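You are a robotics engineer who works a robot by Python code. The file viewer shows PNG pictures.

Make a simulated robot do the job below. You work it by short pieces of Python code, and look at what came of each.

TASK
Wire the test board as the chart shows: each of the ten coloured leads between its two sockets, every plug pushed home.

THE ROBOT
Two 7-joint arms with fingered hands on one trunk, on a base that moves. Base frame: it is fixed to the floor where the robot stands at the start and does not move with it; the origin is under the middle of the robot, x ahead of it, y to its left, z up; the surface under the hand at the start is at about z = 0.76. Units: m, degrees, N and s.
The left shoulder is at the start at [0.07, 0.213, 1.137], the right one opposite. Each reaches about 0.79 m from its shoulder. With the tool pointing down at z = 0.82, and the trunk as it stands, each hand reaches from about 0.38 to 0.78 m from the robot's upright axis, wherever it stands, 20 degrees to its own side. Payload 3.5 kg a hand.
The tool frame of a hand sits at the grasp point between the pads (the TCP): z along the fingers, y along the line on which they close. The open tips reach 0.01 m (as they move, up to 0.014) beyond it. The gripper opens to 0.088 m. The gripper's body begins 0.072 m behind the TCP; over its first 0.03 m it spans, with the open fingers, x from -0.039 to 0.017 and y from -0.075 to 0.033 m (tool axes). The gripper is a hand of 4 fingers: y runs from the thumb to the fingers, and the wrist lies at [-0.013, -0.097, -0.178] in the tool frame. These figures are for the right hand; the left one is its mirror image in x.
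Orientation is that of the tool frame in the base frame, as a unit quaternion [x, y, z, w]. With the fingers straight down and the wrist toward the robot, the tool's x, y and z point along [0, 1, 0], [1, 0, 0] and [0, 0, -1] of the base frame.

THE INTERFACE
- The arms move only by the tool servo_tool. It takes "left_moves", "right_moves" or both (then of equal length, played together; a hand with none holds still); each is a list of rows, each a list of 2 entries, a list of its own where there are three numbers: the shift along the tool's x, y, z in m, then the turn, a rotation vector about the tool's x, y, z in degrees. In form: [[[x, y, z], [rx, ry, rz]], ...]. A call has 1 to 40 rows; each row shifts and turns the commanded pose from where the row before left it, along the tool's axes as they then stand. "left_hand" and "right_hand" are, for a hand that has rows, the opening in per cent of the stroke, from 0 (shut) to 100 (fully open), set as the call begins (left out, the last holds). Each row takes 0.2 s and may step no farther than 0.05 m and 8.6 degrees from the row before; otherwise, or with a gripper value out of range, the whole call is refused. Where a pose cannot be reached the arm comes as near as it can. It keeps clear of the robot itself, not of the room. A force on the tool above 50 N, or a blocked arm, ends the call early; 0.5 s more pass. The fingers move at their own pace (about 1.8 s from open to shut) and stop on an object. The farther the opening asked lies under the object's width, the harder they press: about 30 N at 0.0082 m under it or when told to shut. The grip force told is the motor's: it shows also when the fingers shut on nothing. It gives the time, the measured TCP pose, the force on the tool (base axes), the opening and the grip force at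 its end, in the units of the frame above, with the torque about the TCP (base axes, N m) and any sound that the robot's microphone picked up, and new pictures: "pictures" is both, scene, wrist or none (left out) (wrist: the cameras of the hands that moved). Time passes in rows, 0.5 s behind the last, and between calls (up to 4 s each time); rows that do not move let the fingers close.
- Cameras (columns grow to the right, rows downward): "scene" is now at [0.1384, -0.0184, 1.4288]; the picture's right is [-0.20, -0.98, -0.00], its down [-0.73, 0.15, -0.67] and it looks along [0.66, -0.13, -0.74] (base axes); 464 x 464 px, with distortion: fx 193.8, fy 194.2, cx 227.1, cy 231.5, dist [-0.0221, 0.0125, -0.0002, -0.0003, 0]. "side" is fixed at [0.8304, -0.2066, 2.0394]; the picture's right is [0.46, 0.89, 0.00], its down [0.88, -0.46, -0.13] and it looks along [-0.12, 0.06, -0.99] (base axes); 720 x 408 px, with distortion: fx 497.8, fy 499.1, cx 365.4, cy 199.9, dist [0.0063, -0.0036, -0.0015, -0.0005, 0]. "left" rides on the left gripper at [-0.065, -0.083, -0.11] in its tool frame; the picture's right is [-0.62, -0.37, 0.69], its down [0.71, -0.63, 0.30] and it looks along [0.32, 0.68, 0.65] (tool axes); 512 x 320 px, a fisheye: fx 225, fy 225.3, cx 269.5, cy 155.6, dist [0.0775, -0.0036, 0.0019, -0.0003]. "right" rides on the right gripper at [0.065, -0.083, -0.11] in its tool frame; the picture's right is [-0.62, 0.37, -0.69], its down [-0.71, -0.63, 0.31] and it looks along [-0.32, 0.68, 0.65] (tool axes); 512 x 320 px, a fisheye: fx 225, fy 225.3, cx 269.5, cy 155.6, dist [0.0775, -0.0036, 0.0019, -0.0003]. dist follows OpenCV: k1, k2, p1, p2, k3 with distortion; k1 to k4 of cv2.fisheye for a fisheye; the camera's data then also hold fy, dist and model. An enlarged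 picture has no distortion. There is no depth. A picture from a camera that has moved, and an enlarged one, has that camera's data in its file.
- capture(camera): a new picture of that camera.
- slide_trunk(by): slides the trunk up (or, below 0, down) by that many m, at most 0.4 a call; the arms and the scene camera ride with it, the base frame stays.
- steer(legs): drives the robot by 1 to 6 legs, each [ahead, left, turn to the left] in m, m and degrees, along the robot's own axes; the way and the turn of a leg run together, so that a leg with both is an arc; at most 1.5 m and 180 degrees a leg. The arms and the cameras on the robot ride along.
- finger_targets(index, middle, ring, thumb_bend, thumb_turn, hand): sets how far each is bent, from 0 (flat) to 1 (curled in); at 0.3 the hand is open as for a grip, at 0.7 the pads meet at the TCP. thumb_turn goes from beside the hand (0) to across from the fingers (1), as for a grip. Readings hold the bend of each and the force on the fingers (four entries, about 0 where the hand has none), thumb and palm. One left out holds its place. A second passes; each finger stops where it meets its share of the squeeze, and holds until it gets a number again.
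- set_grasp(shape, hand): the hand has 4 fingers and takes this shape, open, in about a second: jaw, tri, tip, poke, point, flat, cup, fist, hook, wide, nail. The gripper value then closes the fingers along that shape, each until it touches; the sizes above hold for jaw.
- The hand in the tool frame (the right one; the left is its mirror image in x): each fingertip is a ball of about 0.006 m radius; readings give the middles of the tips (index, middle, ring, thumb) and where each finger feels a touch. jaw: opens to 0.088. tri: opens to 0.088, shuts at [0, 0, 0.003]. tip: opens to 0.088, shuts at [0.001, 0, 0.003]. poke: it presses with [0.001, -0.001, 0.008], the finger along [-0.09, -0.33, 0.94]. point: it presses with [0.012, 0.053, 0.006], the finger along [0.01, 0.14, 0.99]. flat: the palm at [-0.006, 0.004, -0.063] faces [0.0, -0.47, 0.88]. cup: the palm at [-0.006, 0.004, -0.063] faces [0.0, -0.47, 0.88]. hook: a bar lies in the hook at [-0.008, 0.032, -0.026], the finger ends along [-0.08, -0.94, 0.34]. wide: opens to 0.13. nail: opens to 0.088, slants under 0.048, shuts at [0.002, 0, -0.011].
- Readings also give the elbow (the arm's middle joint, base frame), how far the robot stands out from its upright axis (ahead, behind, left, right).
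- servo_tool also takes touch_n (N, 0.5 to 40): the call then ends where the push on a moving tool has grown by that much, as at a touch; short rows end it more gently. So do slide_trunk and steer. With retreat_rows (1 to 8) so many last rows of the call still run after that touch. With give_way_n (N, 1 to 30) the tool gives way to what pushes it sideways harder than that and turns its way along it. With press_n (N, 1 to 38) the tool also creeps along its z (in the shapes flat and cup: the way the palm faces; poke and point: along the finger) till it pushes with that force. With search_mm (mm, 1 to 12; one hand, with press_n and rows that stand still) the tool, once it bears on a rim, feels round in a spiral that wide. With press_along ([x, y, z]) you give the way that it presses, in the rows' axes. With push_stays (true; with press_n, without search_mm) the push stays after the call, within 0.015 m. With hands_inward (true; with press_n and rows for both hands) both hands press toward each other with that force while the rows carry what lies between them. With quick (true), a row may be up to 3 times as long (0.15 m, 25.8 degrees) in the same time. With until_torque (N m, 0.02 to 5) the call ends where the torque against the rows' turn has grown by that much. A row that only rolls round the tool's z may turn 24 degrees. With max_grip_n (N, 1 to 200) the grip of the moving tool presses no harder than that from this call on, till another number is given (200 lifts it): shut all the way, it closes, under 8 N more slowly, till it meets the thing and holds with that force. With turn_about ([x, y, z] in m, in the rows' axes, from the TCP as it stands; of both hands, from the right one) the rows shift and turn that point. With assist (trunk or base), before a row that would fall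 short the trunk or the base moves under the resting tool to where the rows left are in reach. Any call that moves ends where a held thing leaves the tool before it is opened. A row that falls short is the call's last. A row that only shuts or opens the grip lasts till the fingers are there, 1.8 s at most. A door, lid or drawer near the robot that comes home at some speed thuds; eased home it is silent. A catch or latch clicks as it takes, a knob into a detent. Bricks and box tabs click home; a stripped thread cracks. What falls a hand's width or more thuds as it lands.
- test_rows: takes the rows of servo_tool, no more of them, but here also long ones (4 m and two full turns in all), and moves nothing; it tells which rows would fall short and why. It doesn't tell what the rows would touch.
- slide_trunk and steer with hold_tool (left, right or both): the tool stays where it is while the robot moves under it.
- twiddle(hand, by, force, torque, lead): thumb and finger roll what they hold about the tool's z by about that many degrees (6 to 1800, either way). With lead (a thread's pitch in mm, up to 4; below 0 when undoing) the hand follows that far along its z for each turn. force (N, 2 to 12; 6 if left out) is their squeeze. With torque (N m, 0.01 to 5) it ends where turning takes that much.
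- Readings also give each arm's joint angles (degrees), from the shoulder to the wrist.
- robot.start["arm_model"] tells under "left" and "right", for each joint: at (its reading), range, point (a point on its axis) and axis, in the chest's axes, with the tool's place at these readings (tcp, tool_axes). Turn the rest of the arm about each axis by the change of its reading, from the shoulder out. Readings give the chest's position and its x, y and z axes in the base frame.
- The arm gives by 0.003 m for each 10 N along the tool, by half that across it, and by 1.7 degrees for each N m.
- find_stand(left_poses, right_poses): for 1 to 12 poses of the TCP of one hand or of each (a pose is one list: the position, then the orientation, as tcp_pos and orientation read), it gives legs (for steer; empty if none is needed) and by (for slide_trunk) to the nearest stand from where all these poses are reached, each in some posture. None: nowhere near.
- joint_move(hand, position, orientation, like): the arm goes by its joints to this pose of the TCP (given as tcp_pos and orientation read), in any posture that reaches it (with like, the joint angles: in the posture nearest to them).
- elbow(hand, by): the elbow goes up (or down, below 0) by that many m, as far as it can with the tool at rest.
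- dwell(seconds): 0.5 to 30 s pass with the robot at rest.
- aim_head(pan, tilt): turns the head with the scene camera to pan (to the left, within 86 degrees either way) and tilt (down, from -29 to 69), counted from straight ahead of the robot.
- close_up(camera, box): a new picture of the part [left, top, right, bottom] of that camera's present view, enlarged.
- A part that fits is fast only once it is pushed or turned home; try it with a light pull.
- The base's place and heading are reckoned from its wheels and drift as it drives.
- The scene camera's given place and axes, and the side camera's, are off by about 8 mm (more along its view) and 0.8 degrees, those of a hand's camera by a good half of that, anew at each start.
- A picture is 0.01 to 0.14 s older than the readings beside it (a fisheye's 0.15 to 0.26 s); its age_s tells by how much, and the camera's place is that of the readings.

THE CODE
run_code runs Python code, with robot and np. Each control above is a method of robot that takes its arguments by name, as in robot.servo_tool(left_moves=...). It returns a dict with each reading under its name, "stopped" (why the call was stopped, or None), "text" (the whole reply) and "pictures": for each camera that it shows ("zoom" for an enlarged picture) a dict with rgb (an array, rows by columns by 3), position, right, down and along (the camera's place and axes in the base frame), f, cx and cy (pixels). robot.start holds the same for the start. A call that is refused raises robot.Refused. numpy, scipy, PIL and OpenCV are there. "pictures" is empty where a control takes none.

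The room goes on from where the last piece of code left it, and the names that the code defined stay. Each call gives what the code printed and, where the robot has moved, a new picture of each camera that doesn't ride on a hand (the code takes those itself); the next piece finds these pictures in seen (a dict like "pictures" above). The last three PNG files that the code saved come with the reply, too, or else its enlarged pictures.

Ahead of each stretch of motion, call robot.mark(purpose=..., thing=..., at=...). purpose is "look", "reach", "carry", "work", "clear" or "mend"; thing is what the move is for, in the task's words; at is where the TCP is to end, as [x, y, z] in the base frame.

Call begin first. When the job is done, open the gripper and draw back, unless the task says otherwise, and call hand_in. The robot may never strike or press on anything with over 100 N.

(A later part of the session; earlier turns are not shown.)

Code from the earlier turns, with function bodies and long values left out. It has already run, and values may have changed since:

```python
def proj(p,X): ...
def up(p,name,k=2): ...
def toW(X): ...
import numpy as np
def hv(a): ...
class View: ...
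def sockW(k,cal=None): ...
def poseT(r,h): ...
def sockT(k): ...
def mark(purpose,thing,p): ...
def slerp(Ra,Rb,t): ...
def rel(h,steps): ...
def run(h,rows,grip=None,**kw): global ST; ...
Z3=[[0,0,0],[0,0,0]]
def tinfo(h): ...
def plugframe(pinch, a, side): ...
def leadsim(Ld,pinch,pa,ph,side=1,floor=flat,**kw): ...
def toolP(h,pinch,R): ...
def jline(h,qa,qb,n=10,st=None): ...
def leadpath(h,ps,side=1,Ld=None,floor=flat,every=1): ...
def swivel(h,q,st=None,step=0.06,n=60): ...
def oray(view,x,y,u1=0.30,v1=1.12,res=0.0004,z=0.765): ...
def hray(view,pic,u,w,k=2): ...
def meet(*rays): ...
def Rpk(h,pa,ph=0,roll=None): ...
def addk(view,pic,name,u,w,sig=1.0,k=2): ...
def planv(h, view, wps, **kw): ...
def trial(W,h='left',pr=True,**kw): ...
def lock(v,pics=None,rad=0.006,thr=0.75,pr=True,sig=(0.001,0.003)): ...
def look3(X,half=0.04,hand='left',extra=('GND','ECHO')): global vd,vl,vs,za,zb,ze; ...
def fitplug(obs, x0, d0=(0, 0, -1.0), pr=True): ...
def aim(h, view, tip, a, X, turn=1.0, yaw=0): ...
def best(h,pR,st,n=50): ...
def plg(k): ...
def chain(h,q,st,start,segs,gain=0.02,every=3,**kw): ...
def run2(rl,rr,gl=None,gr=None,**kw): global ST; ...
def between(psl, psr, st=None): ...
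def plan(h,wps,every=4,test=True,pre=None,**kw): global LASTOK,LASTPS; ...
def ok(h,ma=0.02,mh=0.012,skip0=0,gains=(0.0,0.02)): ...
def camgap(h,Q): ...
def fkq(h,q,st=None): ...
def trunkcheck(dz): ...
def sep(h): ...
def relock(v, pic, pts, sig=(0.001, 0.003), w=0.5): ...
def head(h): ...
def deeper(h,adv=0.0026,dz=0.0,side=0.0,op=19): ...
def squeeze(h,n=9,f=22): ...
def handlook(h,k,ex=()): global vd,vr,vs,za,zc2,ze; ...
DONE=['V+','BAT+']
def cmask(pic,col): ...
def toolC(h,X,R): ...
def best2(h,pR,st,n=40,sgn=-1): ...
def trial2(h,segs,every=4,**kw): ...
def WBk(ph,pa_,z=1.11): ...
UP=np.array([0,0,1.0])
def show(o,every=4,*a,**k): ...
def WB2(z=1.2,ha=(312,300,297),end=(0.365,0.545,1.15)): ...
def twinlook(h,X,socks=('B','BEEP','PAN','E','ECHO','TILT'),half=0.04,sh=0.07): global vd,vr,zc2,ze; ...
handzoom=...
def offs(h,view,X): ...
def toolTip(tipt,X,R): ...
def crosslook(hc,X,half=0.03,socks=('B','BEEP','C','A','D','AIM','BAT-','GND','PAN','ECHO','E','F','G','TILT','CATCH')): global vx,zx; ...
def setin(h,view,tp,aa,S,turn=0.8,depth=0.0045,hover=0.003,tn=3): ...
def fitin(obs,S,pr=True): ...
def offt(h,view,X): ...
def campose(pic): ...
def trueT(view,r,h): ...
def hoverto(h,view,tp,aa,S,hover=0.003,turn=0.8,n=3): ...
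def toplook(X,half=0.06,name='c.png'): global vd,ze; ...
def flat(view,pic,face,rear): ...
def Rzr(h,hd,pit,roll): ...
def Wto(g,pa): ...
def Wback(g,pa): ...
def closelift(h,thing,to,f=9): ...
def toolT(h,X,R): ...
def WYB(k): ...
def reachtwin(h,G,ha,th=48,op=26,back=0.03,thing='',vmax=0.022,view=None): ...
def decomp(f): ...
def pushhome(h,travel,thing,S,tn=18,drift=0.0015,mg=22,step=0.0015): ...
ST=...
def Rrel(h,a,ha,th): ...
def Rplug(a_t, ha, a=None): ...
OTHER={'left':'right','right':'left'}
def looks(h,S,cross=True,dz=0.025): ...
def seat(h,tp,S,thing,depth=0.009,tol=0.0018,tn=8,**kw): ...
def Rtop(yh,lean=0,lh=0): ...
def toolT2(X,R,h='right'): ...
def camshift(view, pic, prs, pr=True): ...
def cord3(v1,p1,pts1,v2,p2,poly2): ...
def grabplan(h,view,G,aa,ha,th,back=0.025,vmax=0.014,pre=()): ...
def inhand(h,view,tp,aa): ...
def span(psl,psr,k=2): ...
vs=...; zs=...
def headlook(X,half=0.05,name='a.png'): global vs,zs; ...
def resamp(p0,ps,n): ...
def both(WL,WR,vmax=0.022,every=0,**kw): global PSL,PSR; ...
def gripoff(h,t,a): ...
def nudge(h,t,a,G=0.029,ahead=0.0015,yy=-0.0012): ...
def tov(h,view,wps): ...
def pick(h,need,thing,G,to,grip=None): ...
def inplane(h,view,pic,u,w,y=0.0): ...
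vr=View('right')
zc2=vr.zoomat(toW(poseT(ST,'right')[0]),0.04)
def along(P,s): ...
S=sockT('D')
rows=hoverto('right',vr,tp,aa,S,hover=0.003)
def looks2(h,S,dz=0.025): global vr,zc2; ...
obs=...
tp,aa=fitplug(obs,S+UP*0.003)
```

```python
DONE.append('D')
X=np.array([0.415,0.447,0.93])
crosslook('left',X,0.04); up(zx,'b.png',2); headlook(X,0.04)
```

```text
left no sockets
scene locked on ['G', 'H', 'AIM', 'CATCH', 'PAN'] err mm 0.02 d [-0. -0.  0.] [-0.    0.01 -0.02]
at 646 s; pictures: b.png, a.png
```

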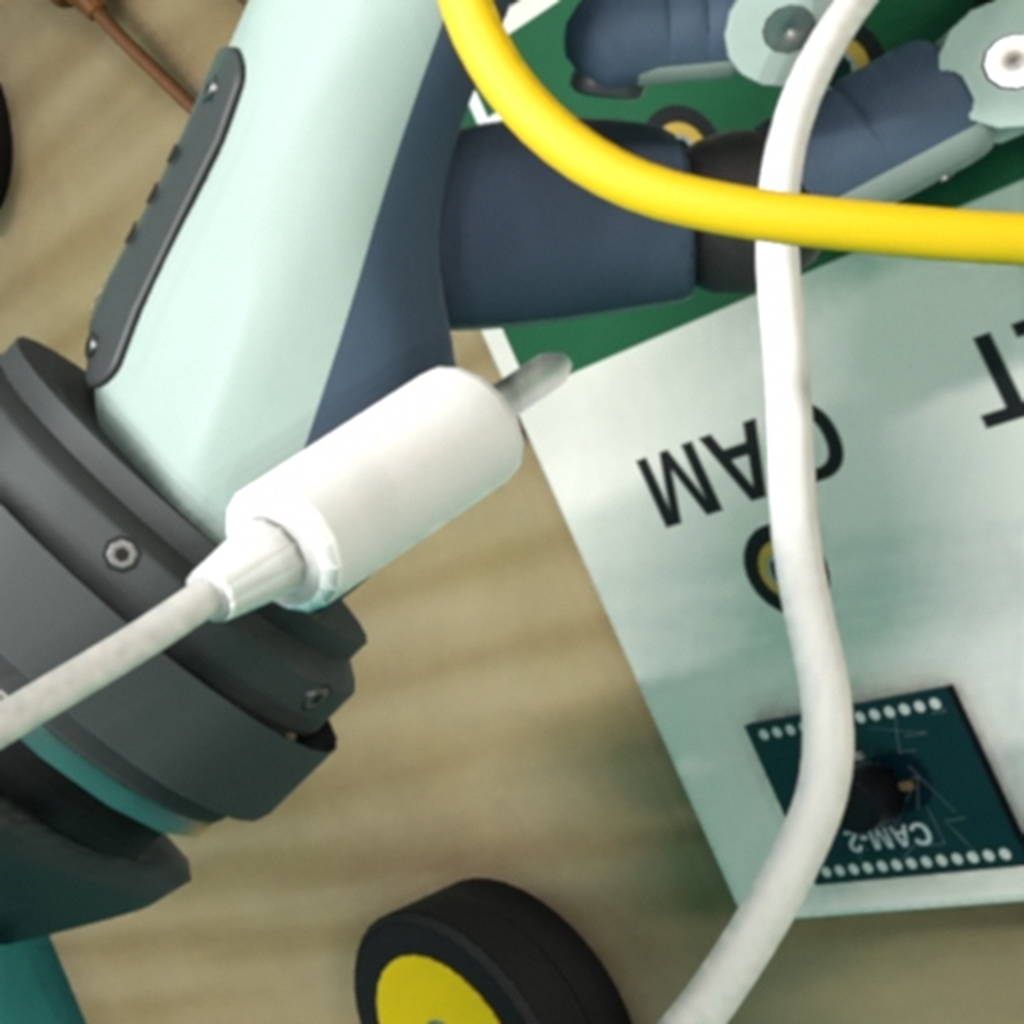

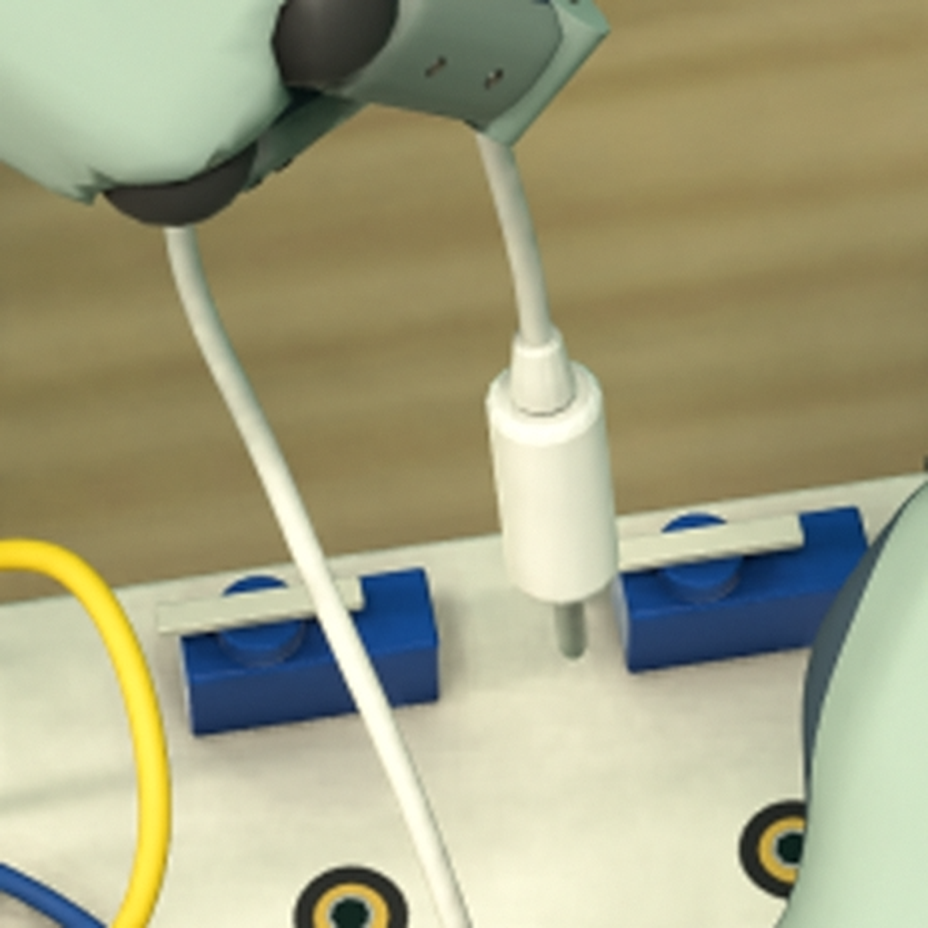

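```python
obs=[(vs,zs,'tip',572,655),(vs,zs,'face',563,560),(vs,zs,'rear',545,402),(vs,zs,'boot',538,342),(vx,zx,'tip',570,363),(vx,zx,'face',472,421),(vx,zx,'rear',283,550),(vx,zx,'boot',205,598)]
tp,aa=fitplug(obs,X-UP*0.02)
G=tp-aa*0.028
pR,RR=poseT(ST,'right'); ha=68
Rq,n=Rrel('right',aa,ha,48)
WR=[(pR-hv(68)*0.018+UP*0.016,RR),(np.array([0.375,0.395,0.875]),slerp(RR,Rq,0.5)),toolT('right',G-n*0.032,Rq),toolT('right',G+n*0.001,Rq)]
rr=plan('right',WR,every=0,vmax=0.015)
good=ok('right',skip0=4); d=between([],LASTPS)
if good and d>0.012:
    mark('clear','white plug',WR[1][0])
    run('right',rel('right',[[0,0,0.004]])+[Z3]+rr[:5],24); print(ST['stopped'])
    if not ST['stopped']:
        mark('reach','white plug',G)
        run('right',rr[5:]+[Z3]*2,28); print(ST['stopped'])
        handzoom('right',G,0.04,socks=('PAN','TILT','E','F','G')); crosslook('left',G,0.04)
```

```text
plug tip [0.4053 0.4386 0.9073] dir [-0.176 -0.036 -0.984] tilt 10.4 heading -168 max res mm 1.36
gain 0.0 arm 0.088 chart @0 hand 0.004 plugs @0 maxerr 0.000 end q [  97   21   22   58  -68  -70 -118]
gain 0.02 arm 0.090 chart @0 hand 0.004 plugs @0 maxerr 0.000 end q [ 101   25   28   67  -46  -72 -136]
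15 rows: every row is in reach
arms apart 0.017 @14
right stop: None T [0.371  0.4044 0.8527] F [0.2983 0.3332 0.    ] w 0.0217 grip 0.0 q [ 103   12   -5   74  -66  -51 -142] el [0.27 0.26 1.21] zc 1.1746
    {"right joints allow a turn about the tool's z of": [180.0, -40.0]}
None
right stop: None T [0.4108 0.4396 0.934 ] F [ 0.7806  0.2015 -0.7   ] w 0.0244 grip 0.1 q [ 100   21   22   61  -66  -69 -120] el [0.26 0.22 1.19] zc 1.1746
    {'left_mean force': [-0.19, -0.07, 0.07], 'right_mean force': [-0.05, -0.12, -0.23], "right joints allow a turn about the tool's z of": [360.0, -60.0]}
None
right locked on ['PAN', 'TILT', 'E', 'F', 'G'] err mm 0.08 d [ 1.2 -0.2  2. ] [ 0.03  0.04 -0.15]
side locked on ['H', 'AIM', 'CATCH', 'PAN', 'TILT'] err mm 0.13 d [ 0. -0. -0.] [-0. -0. -0.]
left locked on ['AIM', 'H'] err mm 0.06 d [-0.  -0.4 -0.4] [-0.   -0.03 -0.03]
at 652 s; pictures: scene, side, b.png, c.png, a.png
```

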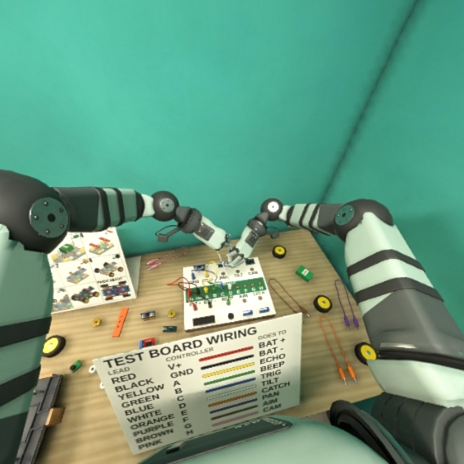

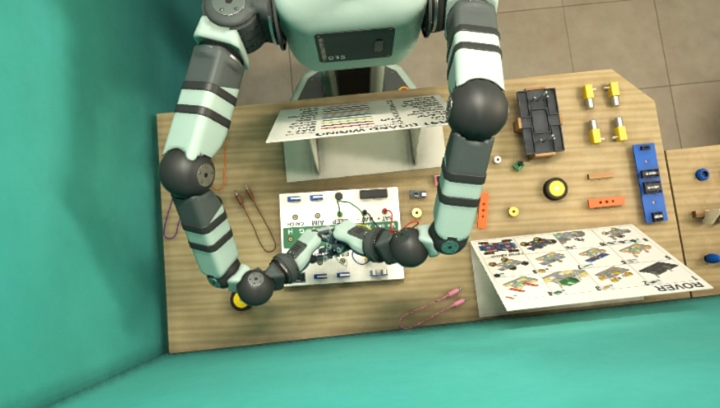

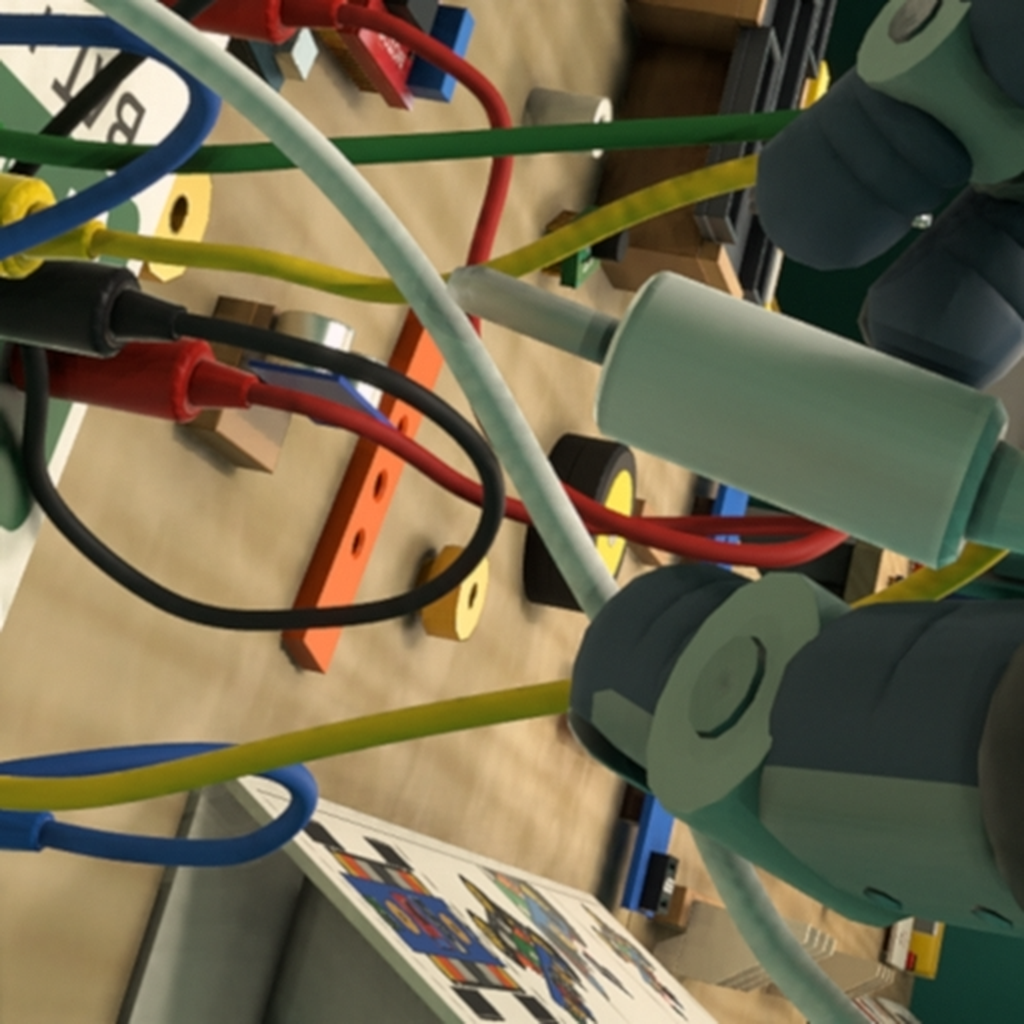

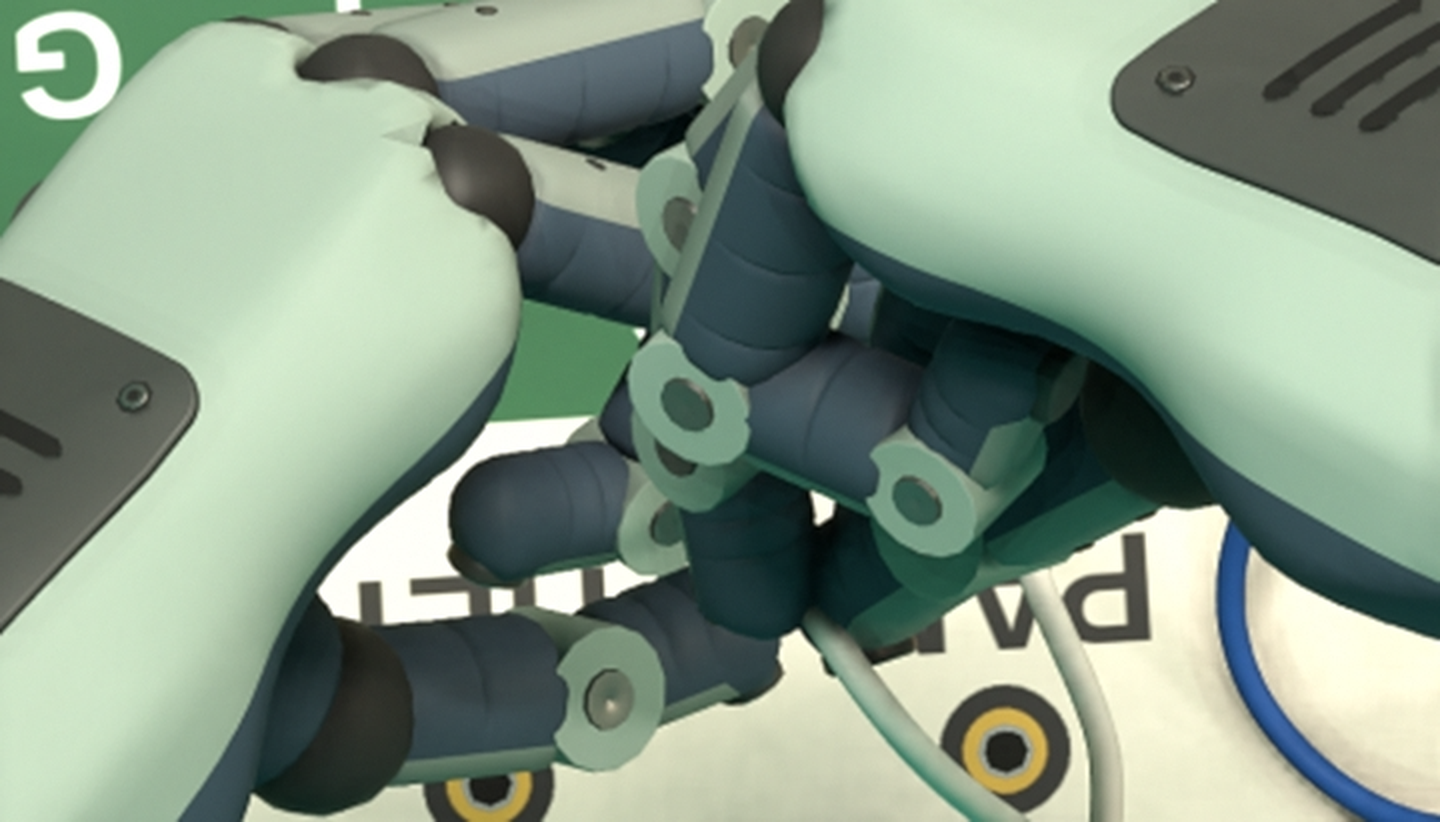

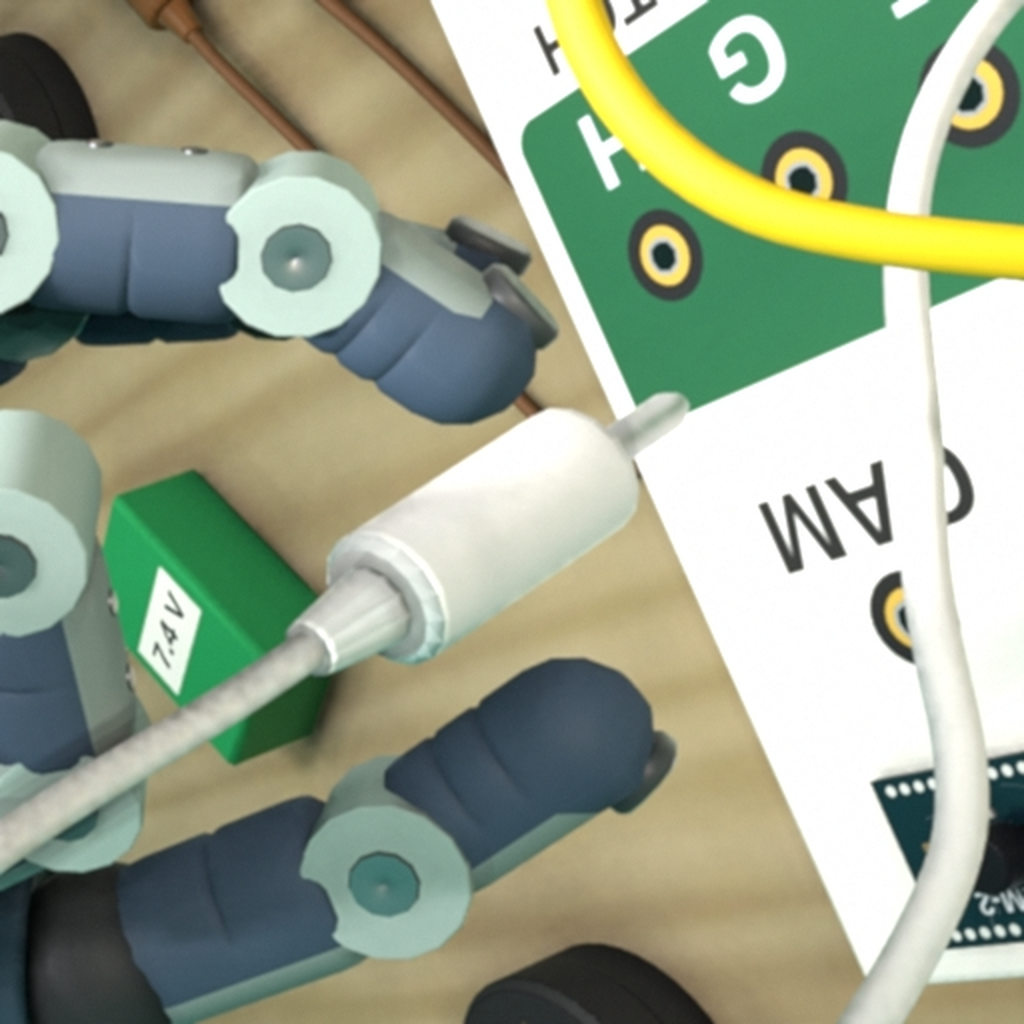

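```python
obs=[(vr,zc2,'tip',450,282),(vr,zc2,'face',628,350),(vr,zc2,'rear',968,483),(vx,zx,'tip',688,402),(vx,zx,'face',586,464),(vx,zx,'rear',387,597),(vx,zx,'boot',308,648)]
tp,aa=fitplug(obs,tp,d0=aa)
tipR,aR,Rt=inhand('right',vr,tp,aa); s,f,y=gripoff('right',tipR,aR)
def centre_close(h,t,a,G=0.028,ahead=0.0012,yy=-0.001,mg=8.5):
    s,f,y=gripoff(h,t,a)
    if abs(f-ahead)>0.0013 or abs(s-G)>0.002 or abs(y-yy)>0.003:
        run(h,nudge(h,t,a,G,ahead,yy)+[Z3])
    run(h,[Z3]*7,0,max_grip_n=mg); tinfo(h)
if abs(f)<0.005:
    centre_close('right',tipR,aR)
    handzoom('right',G,0.04,socks=('PAN','TILT','E','F','G')); crosslook('left',G,0.04)
```

```text
plug tip [0.4063 0.4377 0.9073] dir [-0.179 -0.014 -0.984] tilt 10.4 heading -175 max res mm 0.28
in tool [ 0.0227 -0.0012  0.0163] [0.7275 0.0006 0.6861] th 46.7
along 26.1 mm; tripod is ahead of the axis by 6.3, toward the fingers by 0.9
at 652 s; pictures: none, as the robot has not moved
```

```python
centre_close('right',tipR,aR,ahead=0.0018)
handzoom('right',G,0.04,socks=('PAN','TILT','E','F','G')); crosslook('left',G,0.04)
```

```text
along 26.1 mm; tripod is ahead of the axis by 6.3, toward the fingers by 0.9
along 26.1 mm; tripod is ahead of the axis by 6.3, toward the fingers by 0.9
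right stop: None T [0.4108 0.4352 0.9346] F [ 0.0736 -0.186  -0.3   ] w 0.0244 grip 0.0 q [ 100   22   22   61  -66  -70 -120] el [0.26 0.22 1.19] zc 1.1746
    {"right joints allow a turn about the tool's z of": [360.0, -60.0]}
right stop: None T [0.4101 0.4349 0.9353] F [-0.3332  0.2983  0.5   ] w 0.0031 grip 8.1 q [ 100   22   22   62  -67  -70 -120] el [0.26 0.22 1.19] zc 1.1746
    {'left_mean force': [0.01, -0.13, -0.35], 'right_mean force': [0.15, 0.17, 0.38], 'right_touch': [[0.0056, 0.0037, 0.0055], [-0.0059, 0.0054, 0.0034], None, [-0.0002, -0.0069, 0.0029]], "right joints allow a turn about the tool's z of": [360.0, -60.0]}
  pinch [0.4109 0.4374 0.9323] ff [3.0, 5.8, 0.0, 0.1, 8.6, 0.1] tips [0.0076, 0.0054, 0.0033] [-0.0003, -0.0116, 0.004] touch [[0.0056, 0.0037, 0.0055], [-0.0059, 0.0054, 0.0034], None, [-0.0002, -0.0069, 0.0029]] depth [0.0071, -0.0023, None, 0.0031]
right locked on ['PAN', 'TILT', 'E', 'F', 'G'] err mm 0.05 d [0.9 1.  1. ] [ 0.08  0.01 -0.11]
side locked on ['H', 'AIM', 'CATCH', 'PAN', 'TILT'] err mm 0.09 d [0.  0.  0.1] [-0.   -0.01 -0.01]
left locked on ['AIM', 'H'] err mm 0.06 d [-0.  -0.4 -0.4] [-0.01 -0.02 -0.03]
at 654 s; pictures: scene, side, b.png, c.png, a.png
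```

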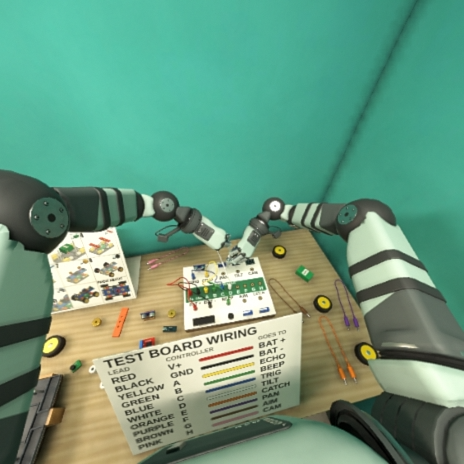

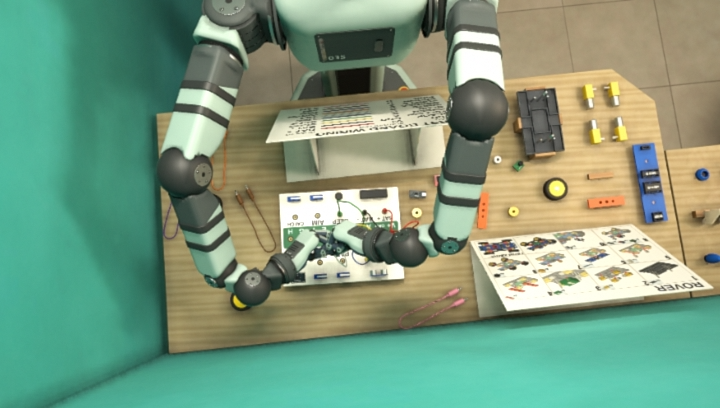

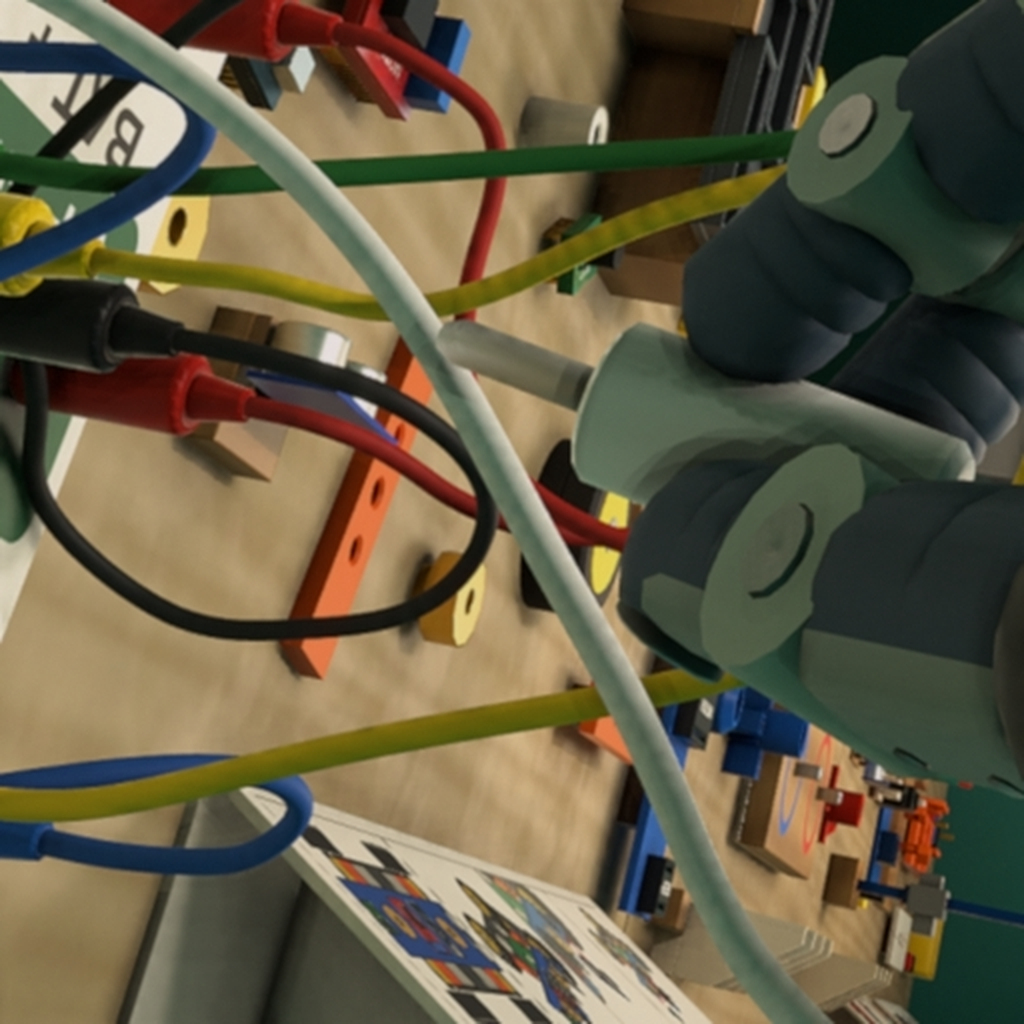

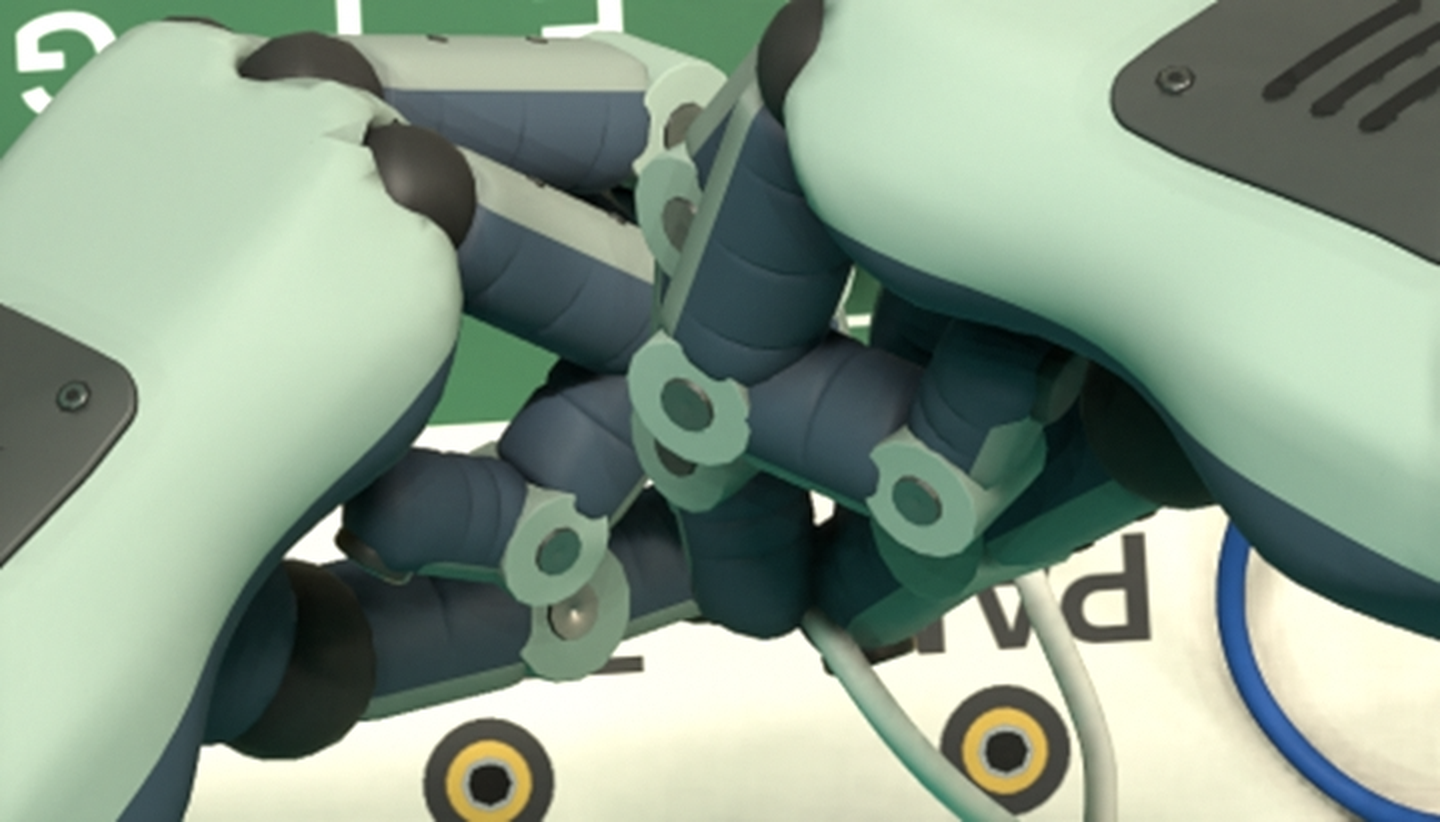

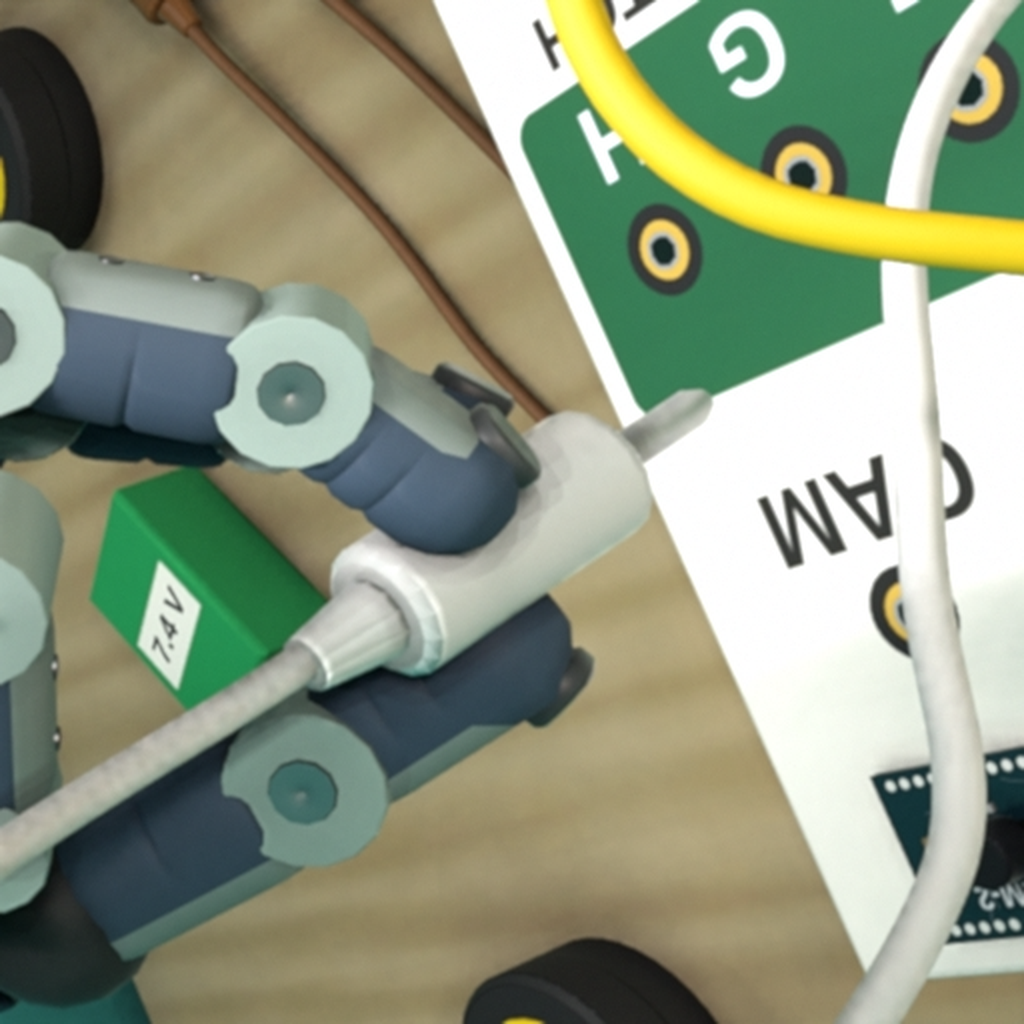

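```python
obs=[(vr,zc2,'tip',441,338),(vr,zc2,'face',608,399),(vx,zx,'tip',710,398),(vx,zx,'face',600,468),(vx,zx,'rear',390,606),(vx,zx,'boot',308,662)]
tp,aa=fitplug(obs,tp,d0=aa)
tipR,aR,Rt=inhand('right',vr,tp,aa); gripoff('right',tipR,aR); vR=vr
pL,RL=poseT(ST,'left')
p1=pL-hv(304)*0.048+UP*(-0.004)
rows=plan('left',[(p1,RL)],every=0,vmax=0.012)
if ok('left') and between(LASTPS,[])>0.0:
    mark('clear','white lead',p1)
    run('left',[Z3]*2+rows+[Z3]*2,30)
    print(ST['stopped']); tinfo('right')
    headlook(np.array([0.41,0.45,0.92]),0.12); toplook(np.array([0.42,0.46,0.93]),0.07)
```

```text
plug tip [0.4075 0.44   0.9073] dir [-0.182  0.061 -0.981] tilt 11.1 heading 162 max res mm 0.29
in tool [ 0.0189 -0.0006  0.0229] [0.6791 0.0311 0.7334] th 42.8
along 27.7 mm; tripod is ahead of the axis by 0.7, toward the fingers by 1.2
gain 0.0 arm 0.154 chart @0 hand 0.154 chart @6 maxerr 0.000 end q [ 130   -6    3   91  -60  -26 -120]
gain 0.02 arm 0.154 chart @0 hand 0.154 chart @6 maxerr 0.000 end q [ 129    5   19   94  -39  -33 -130]
7 rows: every row is in reach
arms apart 0.018 @0
left stop: None T [0.3999 0.4928 1.0066] F [0.4668 0.7226 0.    ] w 0.0268 grip 0.0 q [ 130   -6    3   91  -60  -26 -120] el [0.22 0.71 1.34] zc 1.1746
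    {'left_mean force': [0.07, -0.2, -0.02], 'right_mean force': [-0.26, -0.13, 0.09], 'right_touch': [[0.0053, 0.0037, 0.005], [-0.0062, 0.0049, 0.0034], None, [0.0006, -0.0063, 0.0029]], "left joints allow a turn about the tool's z of": [30.0, -130.0]}
None
  pinch [0.4109 0.4375 0.9321] ff [3.5, 6.9, 0.0, 0.0, 9.4, 0.0] tips [0.007, 0.0065, 0.003] [0.0, -0.0104, 0.0036] touch [[0.0053, 0.0037, 0.005], [-0.0062, 0.0049, 0.0034], None, [0.0006, -0.0063, 0.0029]] depth [0.0066, -0.0024, None, 0.0035]
scene locked on ['E', 'G', 'H', 'AIM', 'CATCH', 'CAM', 'F', 'PAN', 'TILT'] err mm 0.07 d [-0.  -0.  -0.1] [-0.    0.   -0.01]
side locked on ['H', 'AIM', 'CATCH', 'PAN', 'TILT'] err mm 0.10 d [0.  0.  0.2] [-0.   -0.01 -0.  ]
at 658 s; pictures: scene, side, a.png, c.png
```

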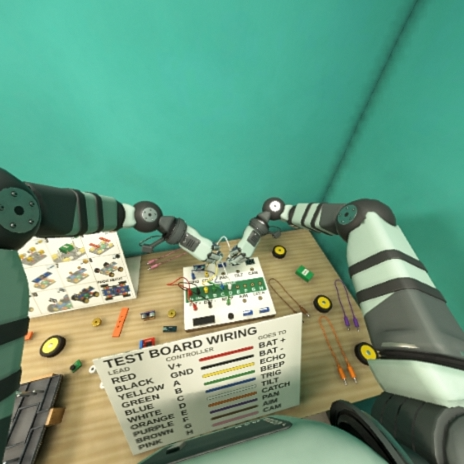

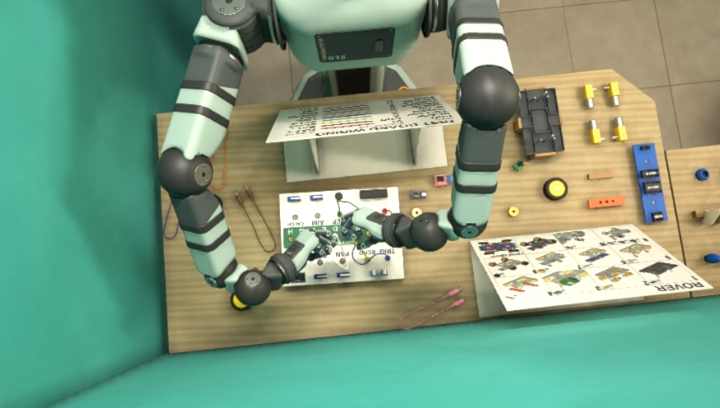

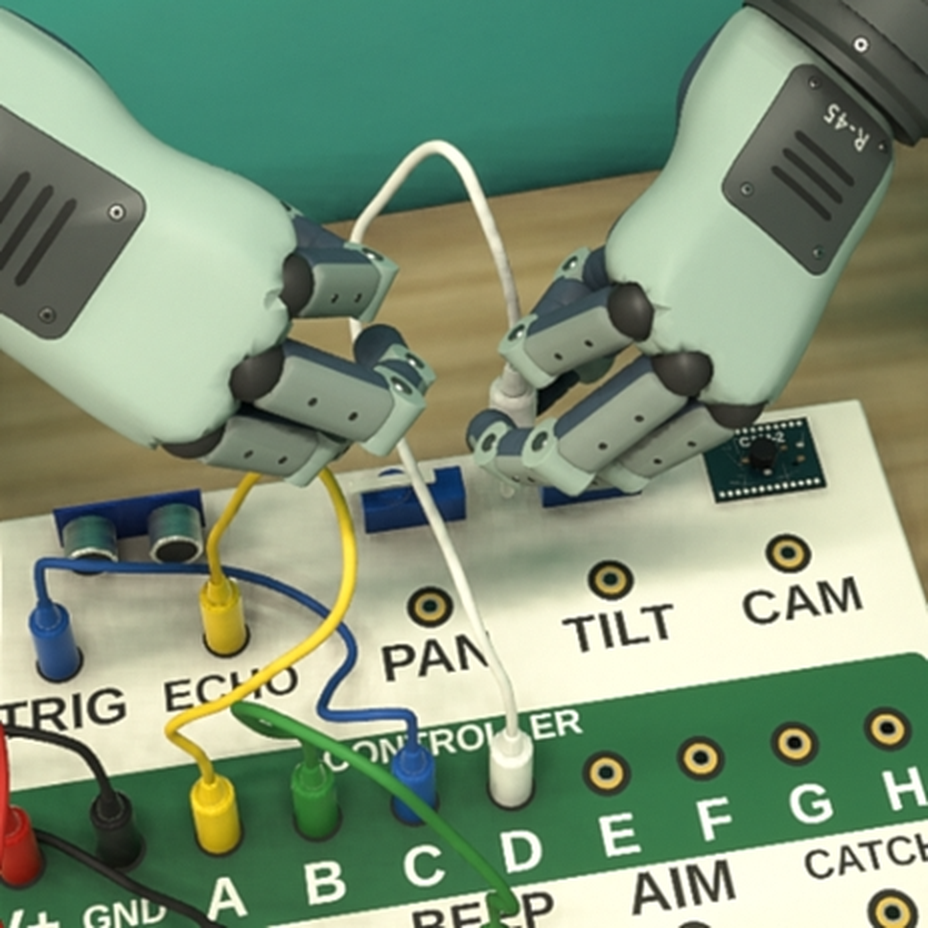

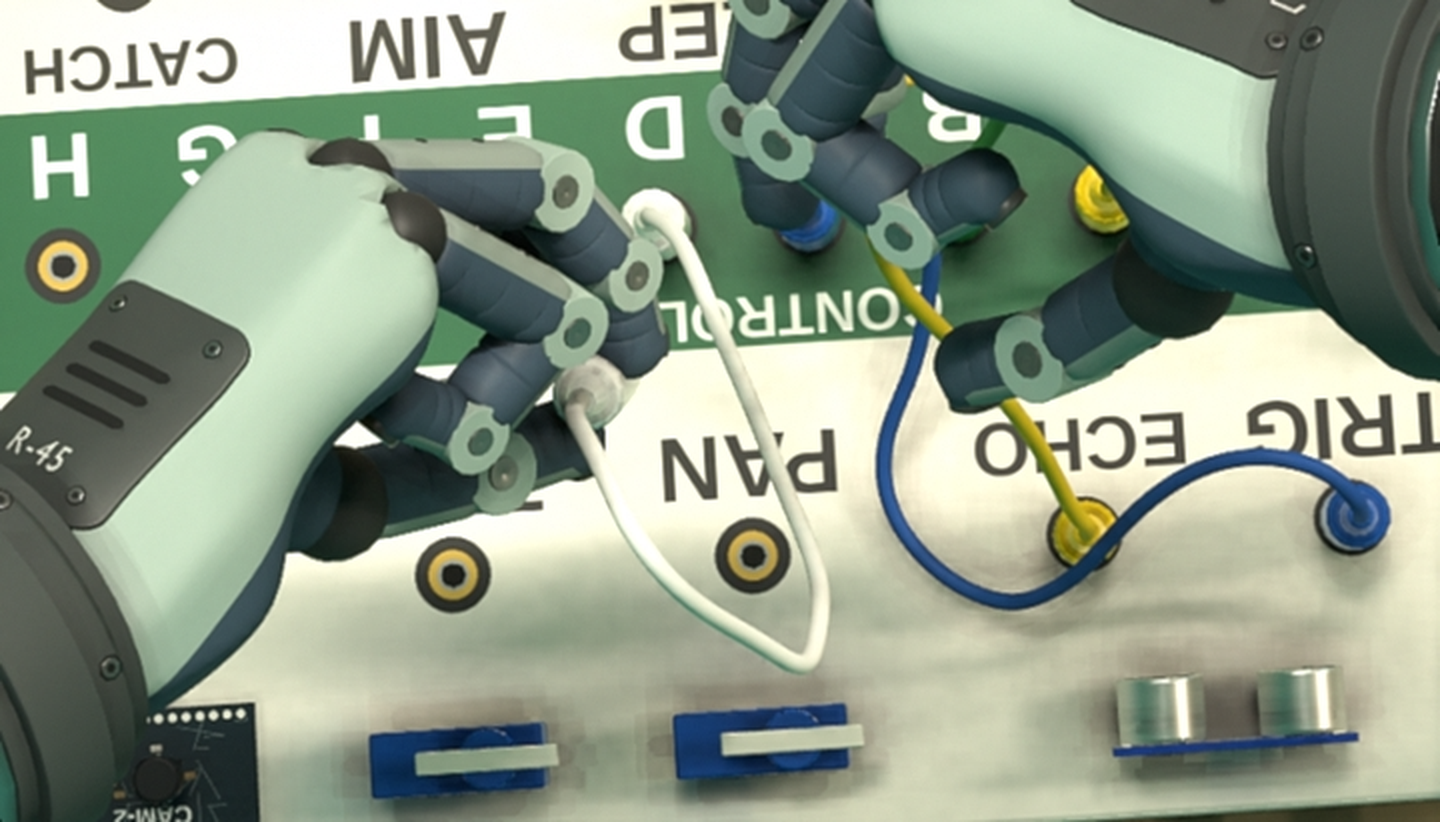

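```python
S=sockT('TILT'); Rg=Rplug(aR,66)
WR=[toolTip(tipR,S+np.array([-0.003,0.003,0.04]),Rg),toolTip(tipR,S+UP*0.010,Rg)]
rows=planv('right',vR,WR,every=0,vmax=0.012)
if ok('right',mh=0.003) and between([],LASTPS)>0.01:
    mark('carry','white plug to TILT',WR[-1][0])
    run('right',rows+[Z3]*2); print(ST['stopped'])
    looks('right',S)
```

```text
gain 0.0 arm 0.066 chart @11 hand 0.016 partsF @11 maxerr 0.000 end q [  84   20   20   43  -63  -69 -135]
gain 0.02 arm 0.077 chart @11 hand 0.016 partsF @11 maxerr 0.000 end q [  88   21   21   50  -52  -68 -145]
12 rows: every row is in reach
arms apart 0.038 @0
right stop: None T [0.4382 0.3972 0.8347] F [ 1.1294 -0.951   0.2   ] w 0.0035 grip 8.3 q [  86   20   18   44  -64  -66 -134] el [0.26 0.23 1.13] zc 1.1746
    {'left_mean force': [0.05, -0.4, -0.07], 'right_mean force': [-0.21, 0.13, -0.34], 'right_touch': [[0.0048, 0.0049, 0.0063], [-0.0058, 0.005, 0.0031], None, [0.0004, -0.0062, 0.0029]], "right joints allow a turn about the tool's z of": [360.0, -50.0]}
None
right locked on ['E', 'TILT', 'PAN'] err mm 0.05 d [2.2 0.8 0.5] [ 0.05  0.14 -0.09]
side locked on ['E', 'F', 'G', 'H', 'AIM', 'CATCH'] err mm 0.05 d [ 0. -0.  0.] [-0.   -0.01  0.01]
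left locked on ['AIM', 'CATCH'] err mm 0.05 d [-0.2 -1.1  0.3] [-0.12  0.03  0.  ]
at 661 s; pictures: scene, side, b.png, c.png, a.png
```

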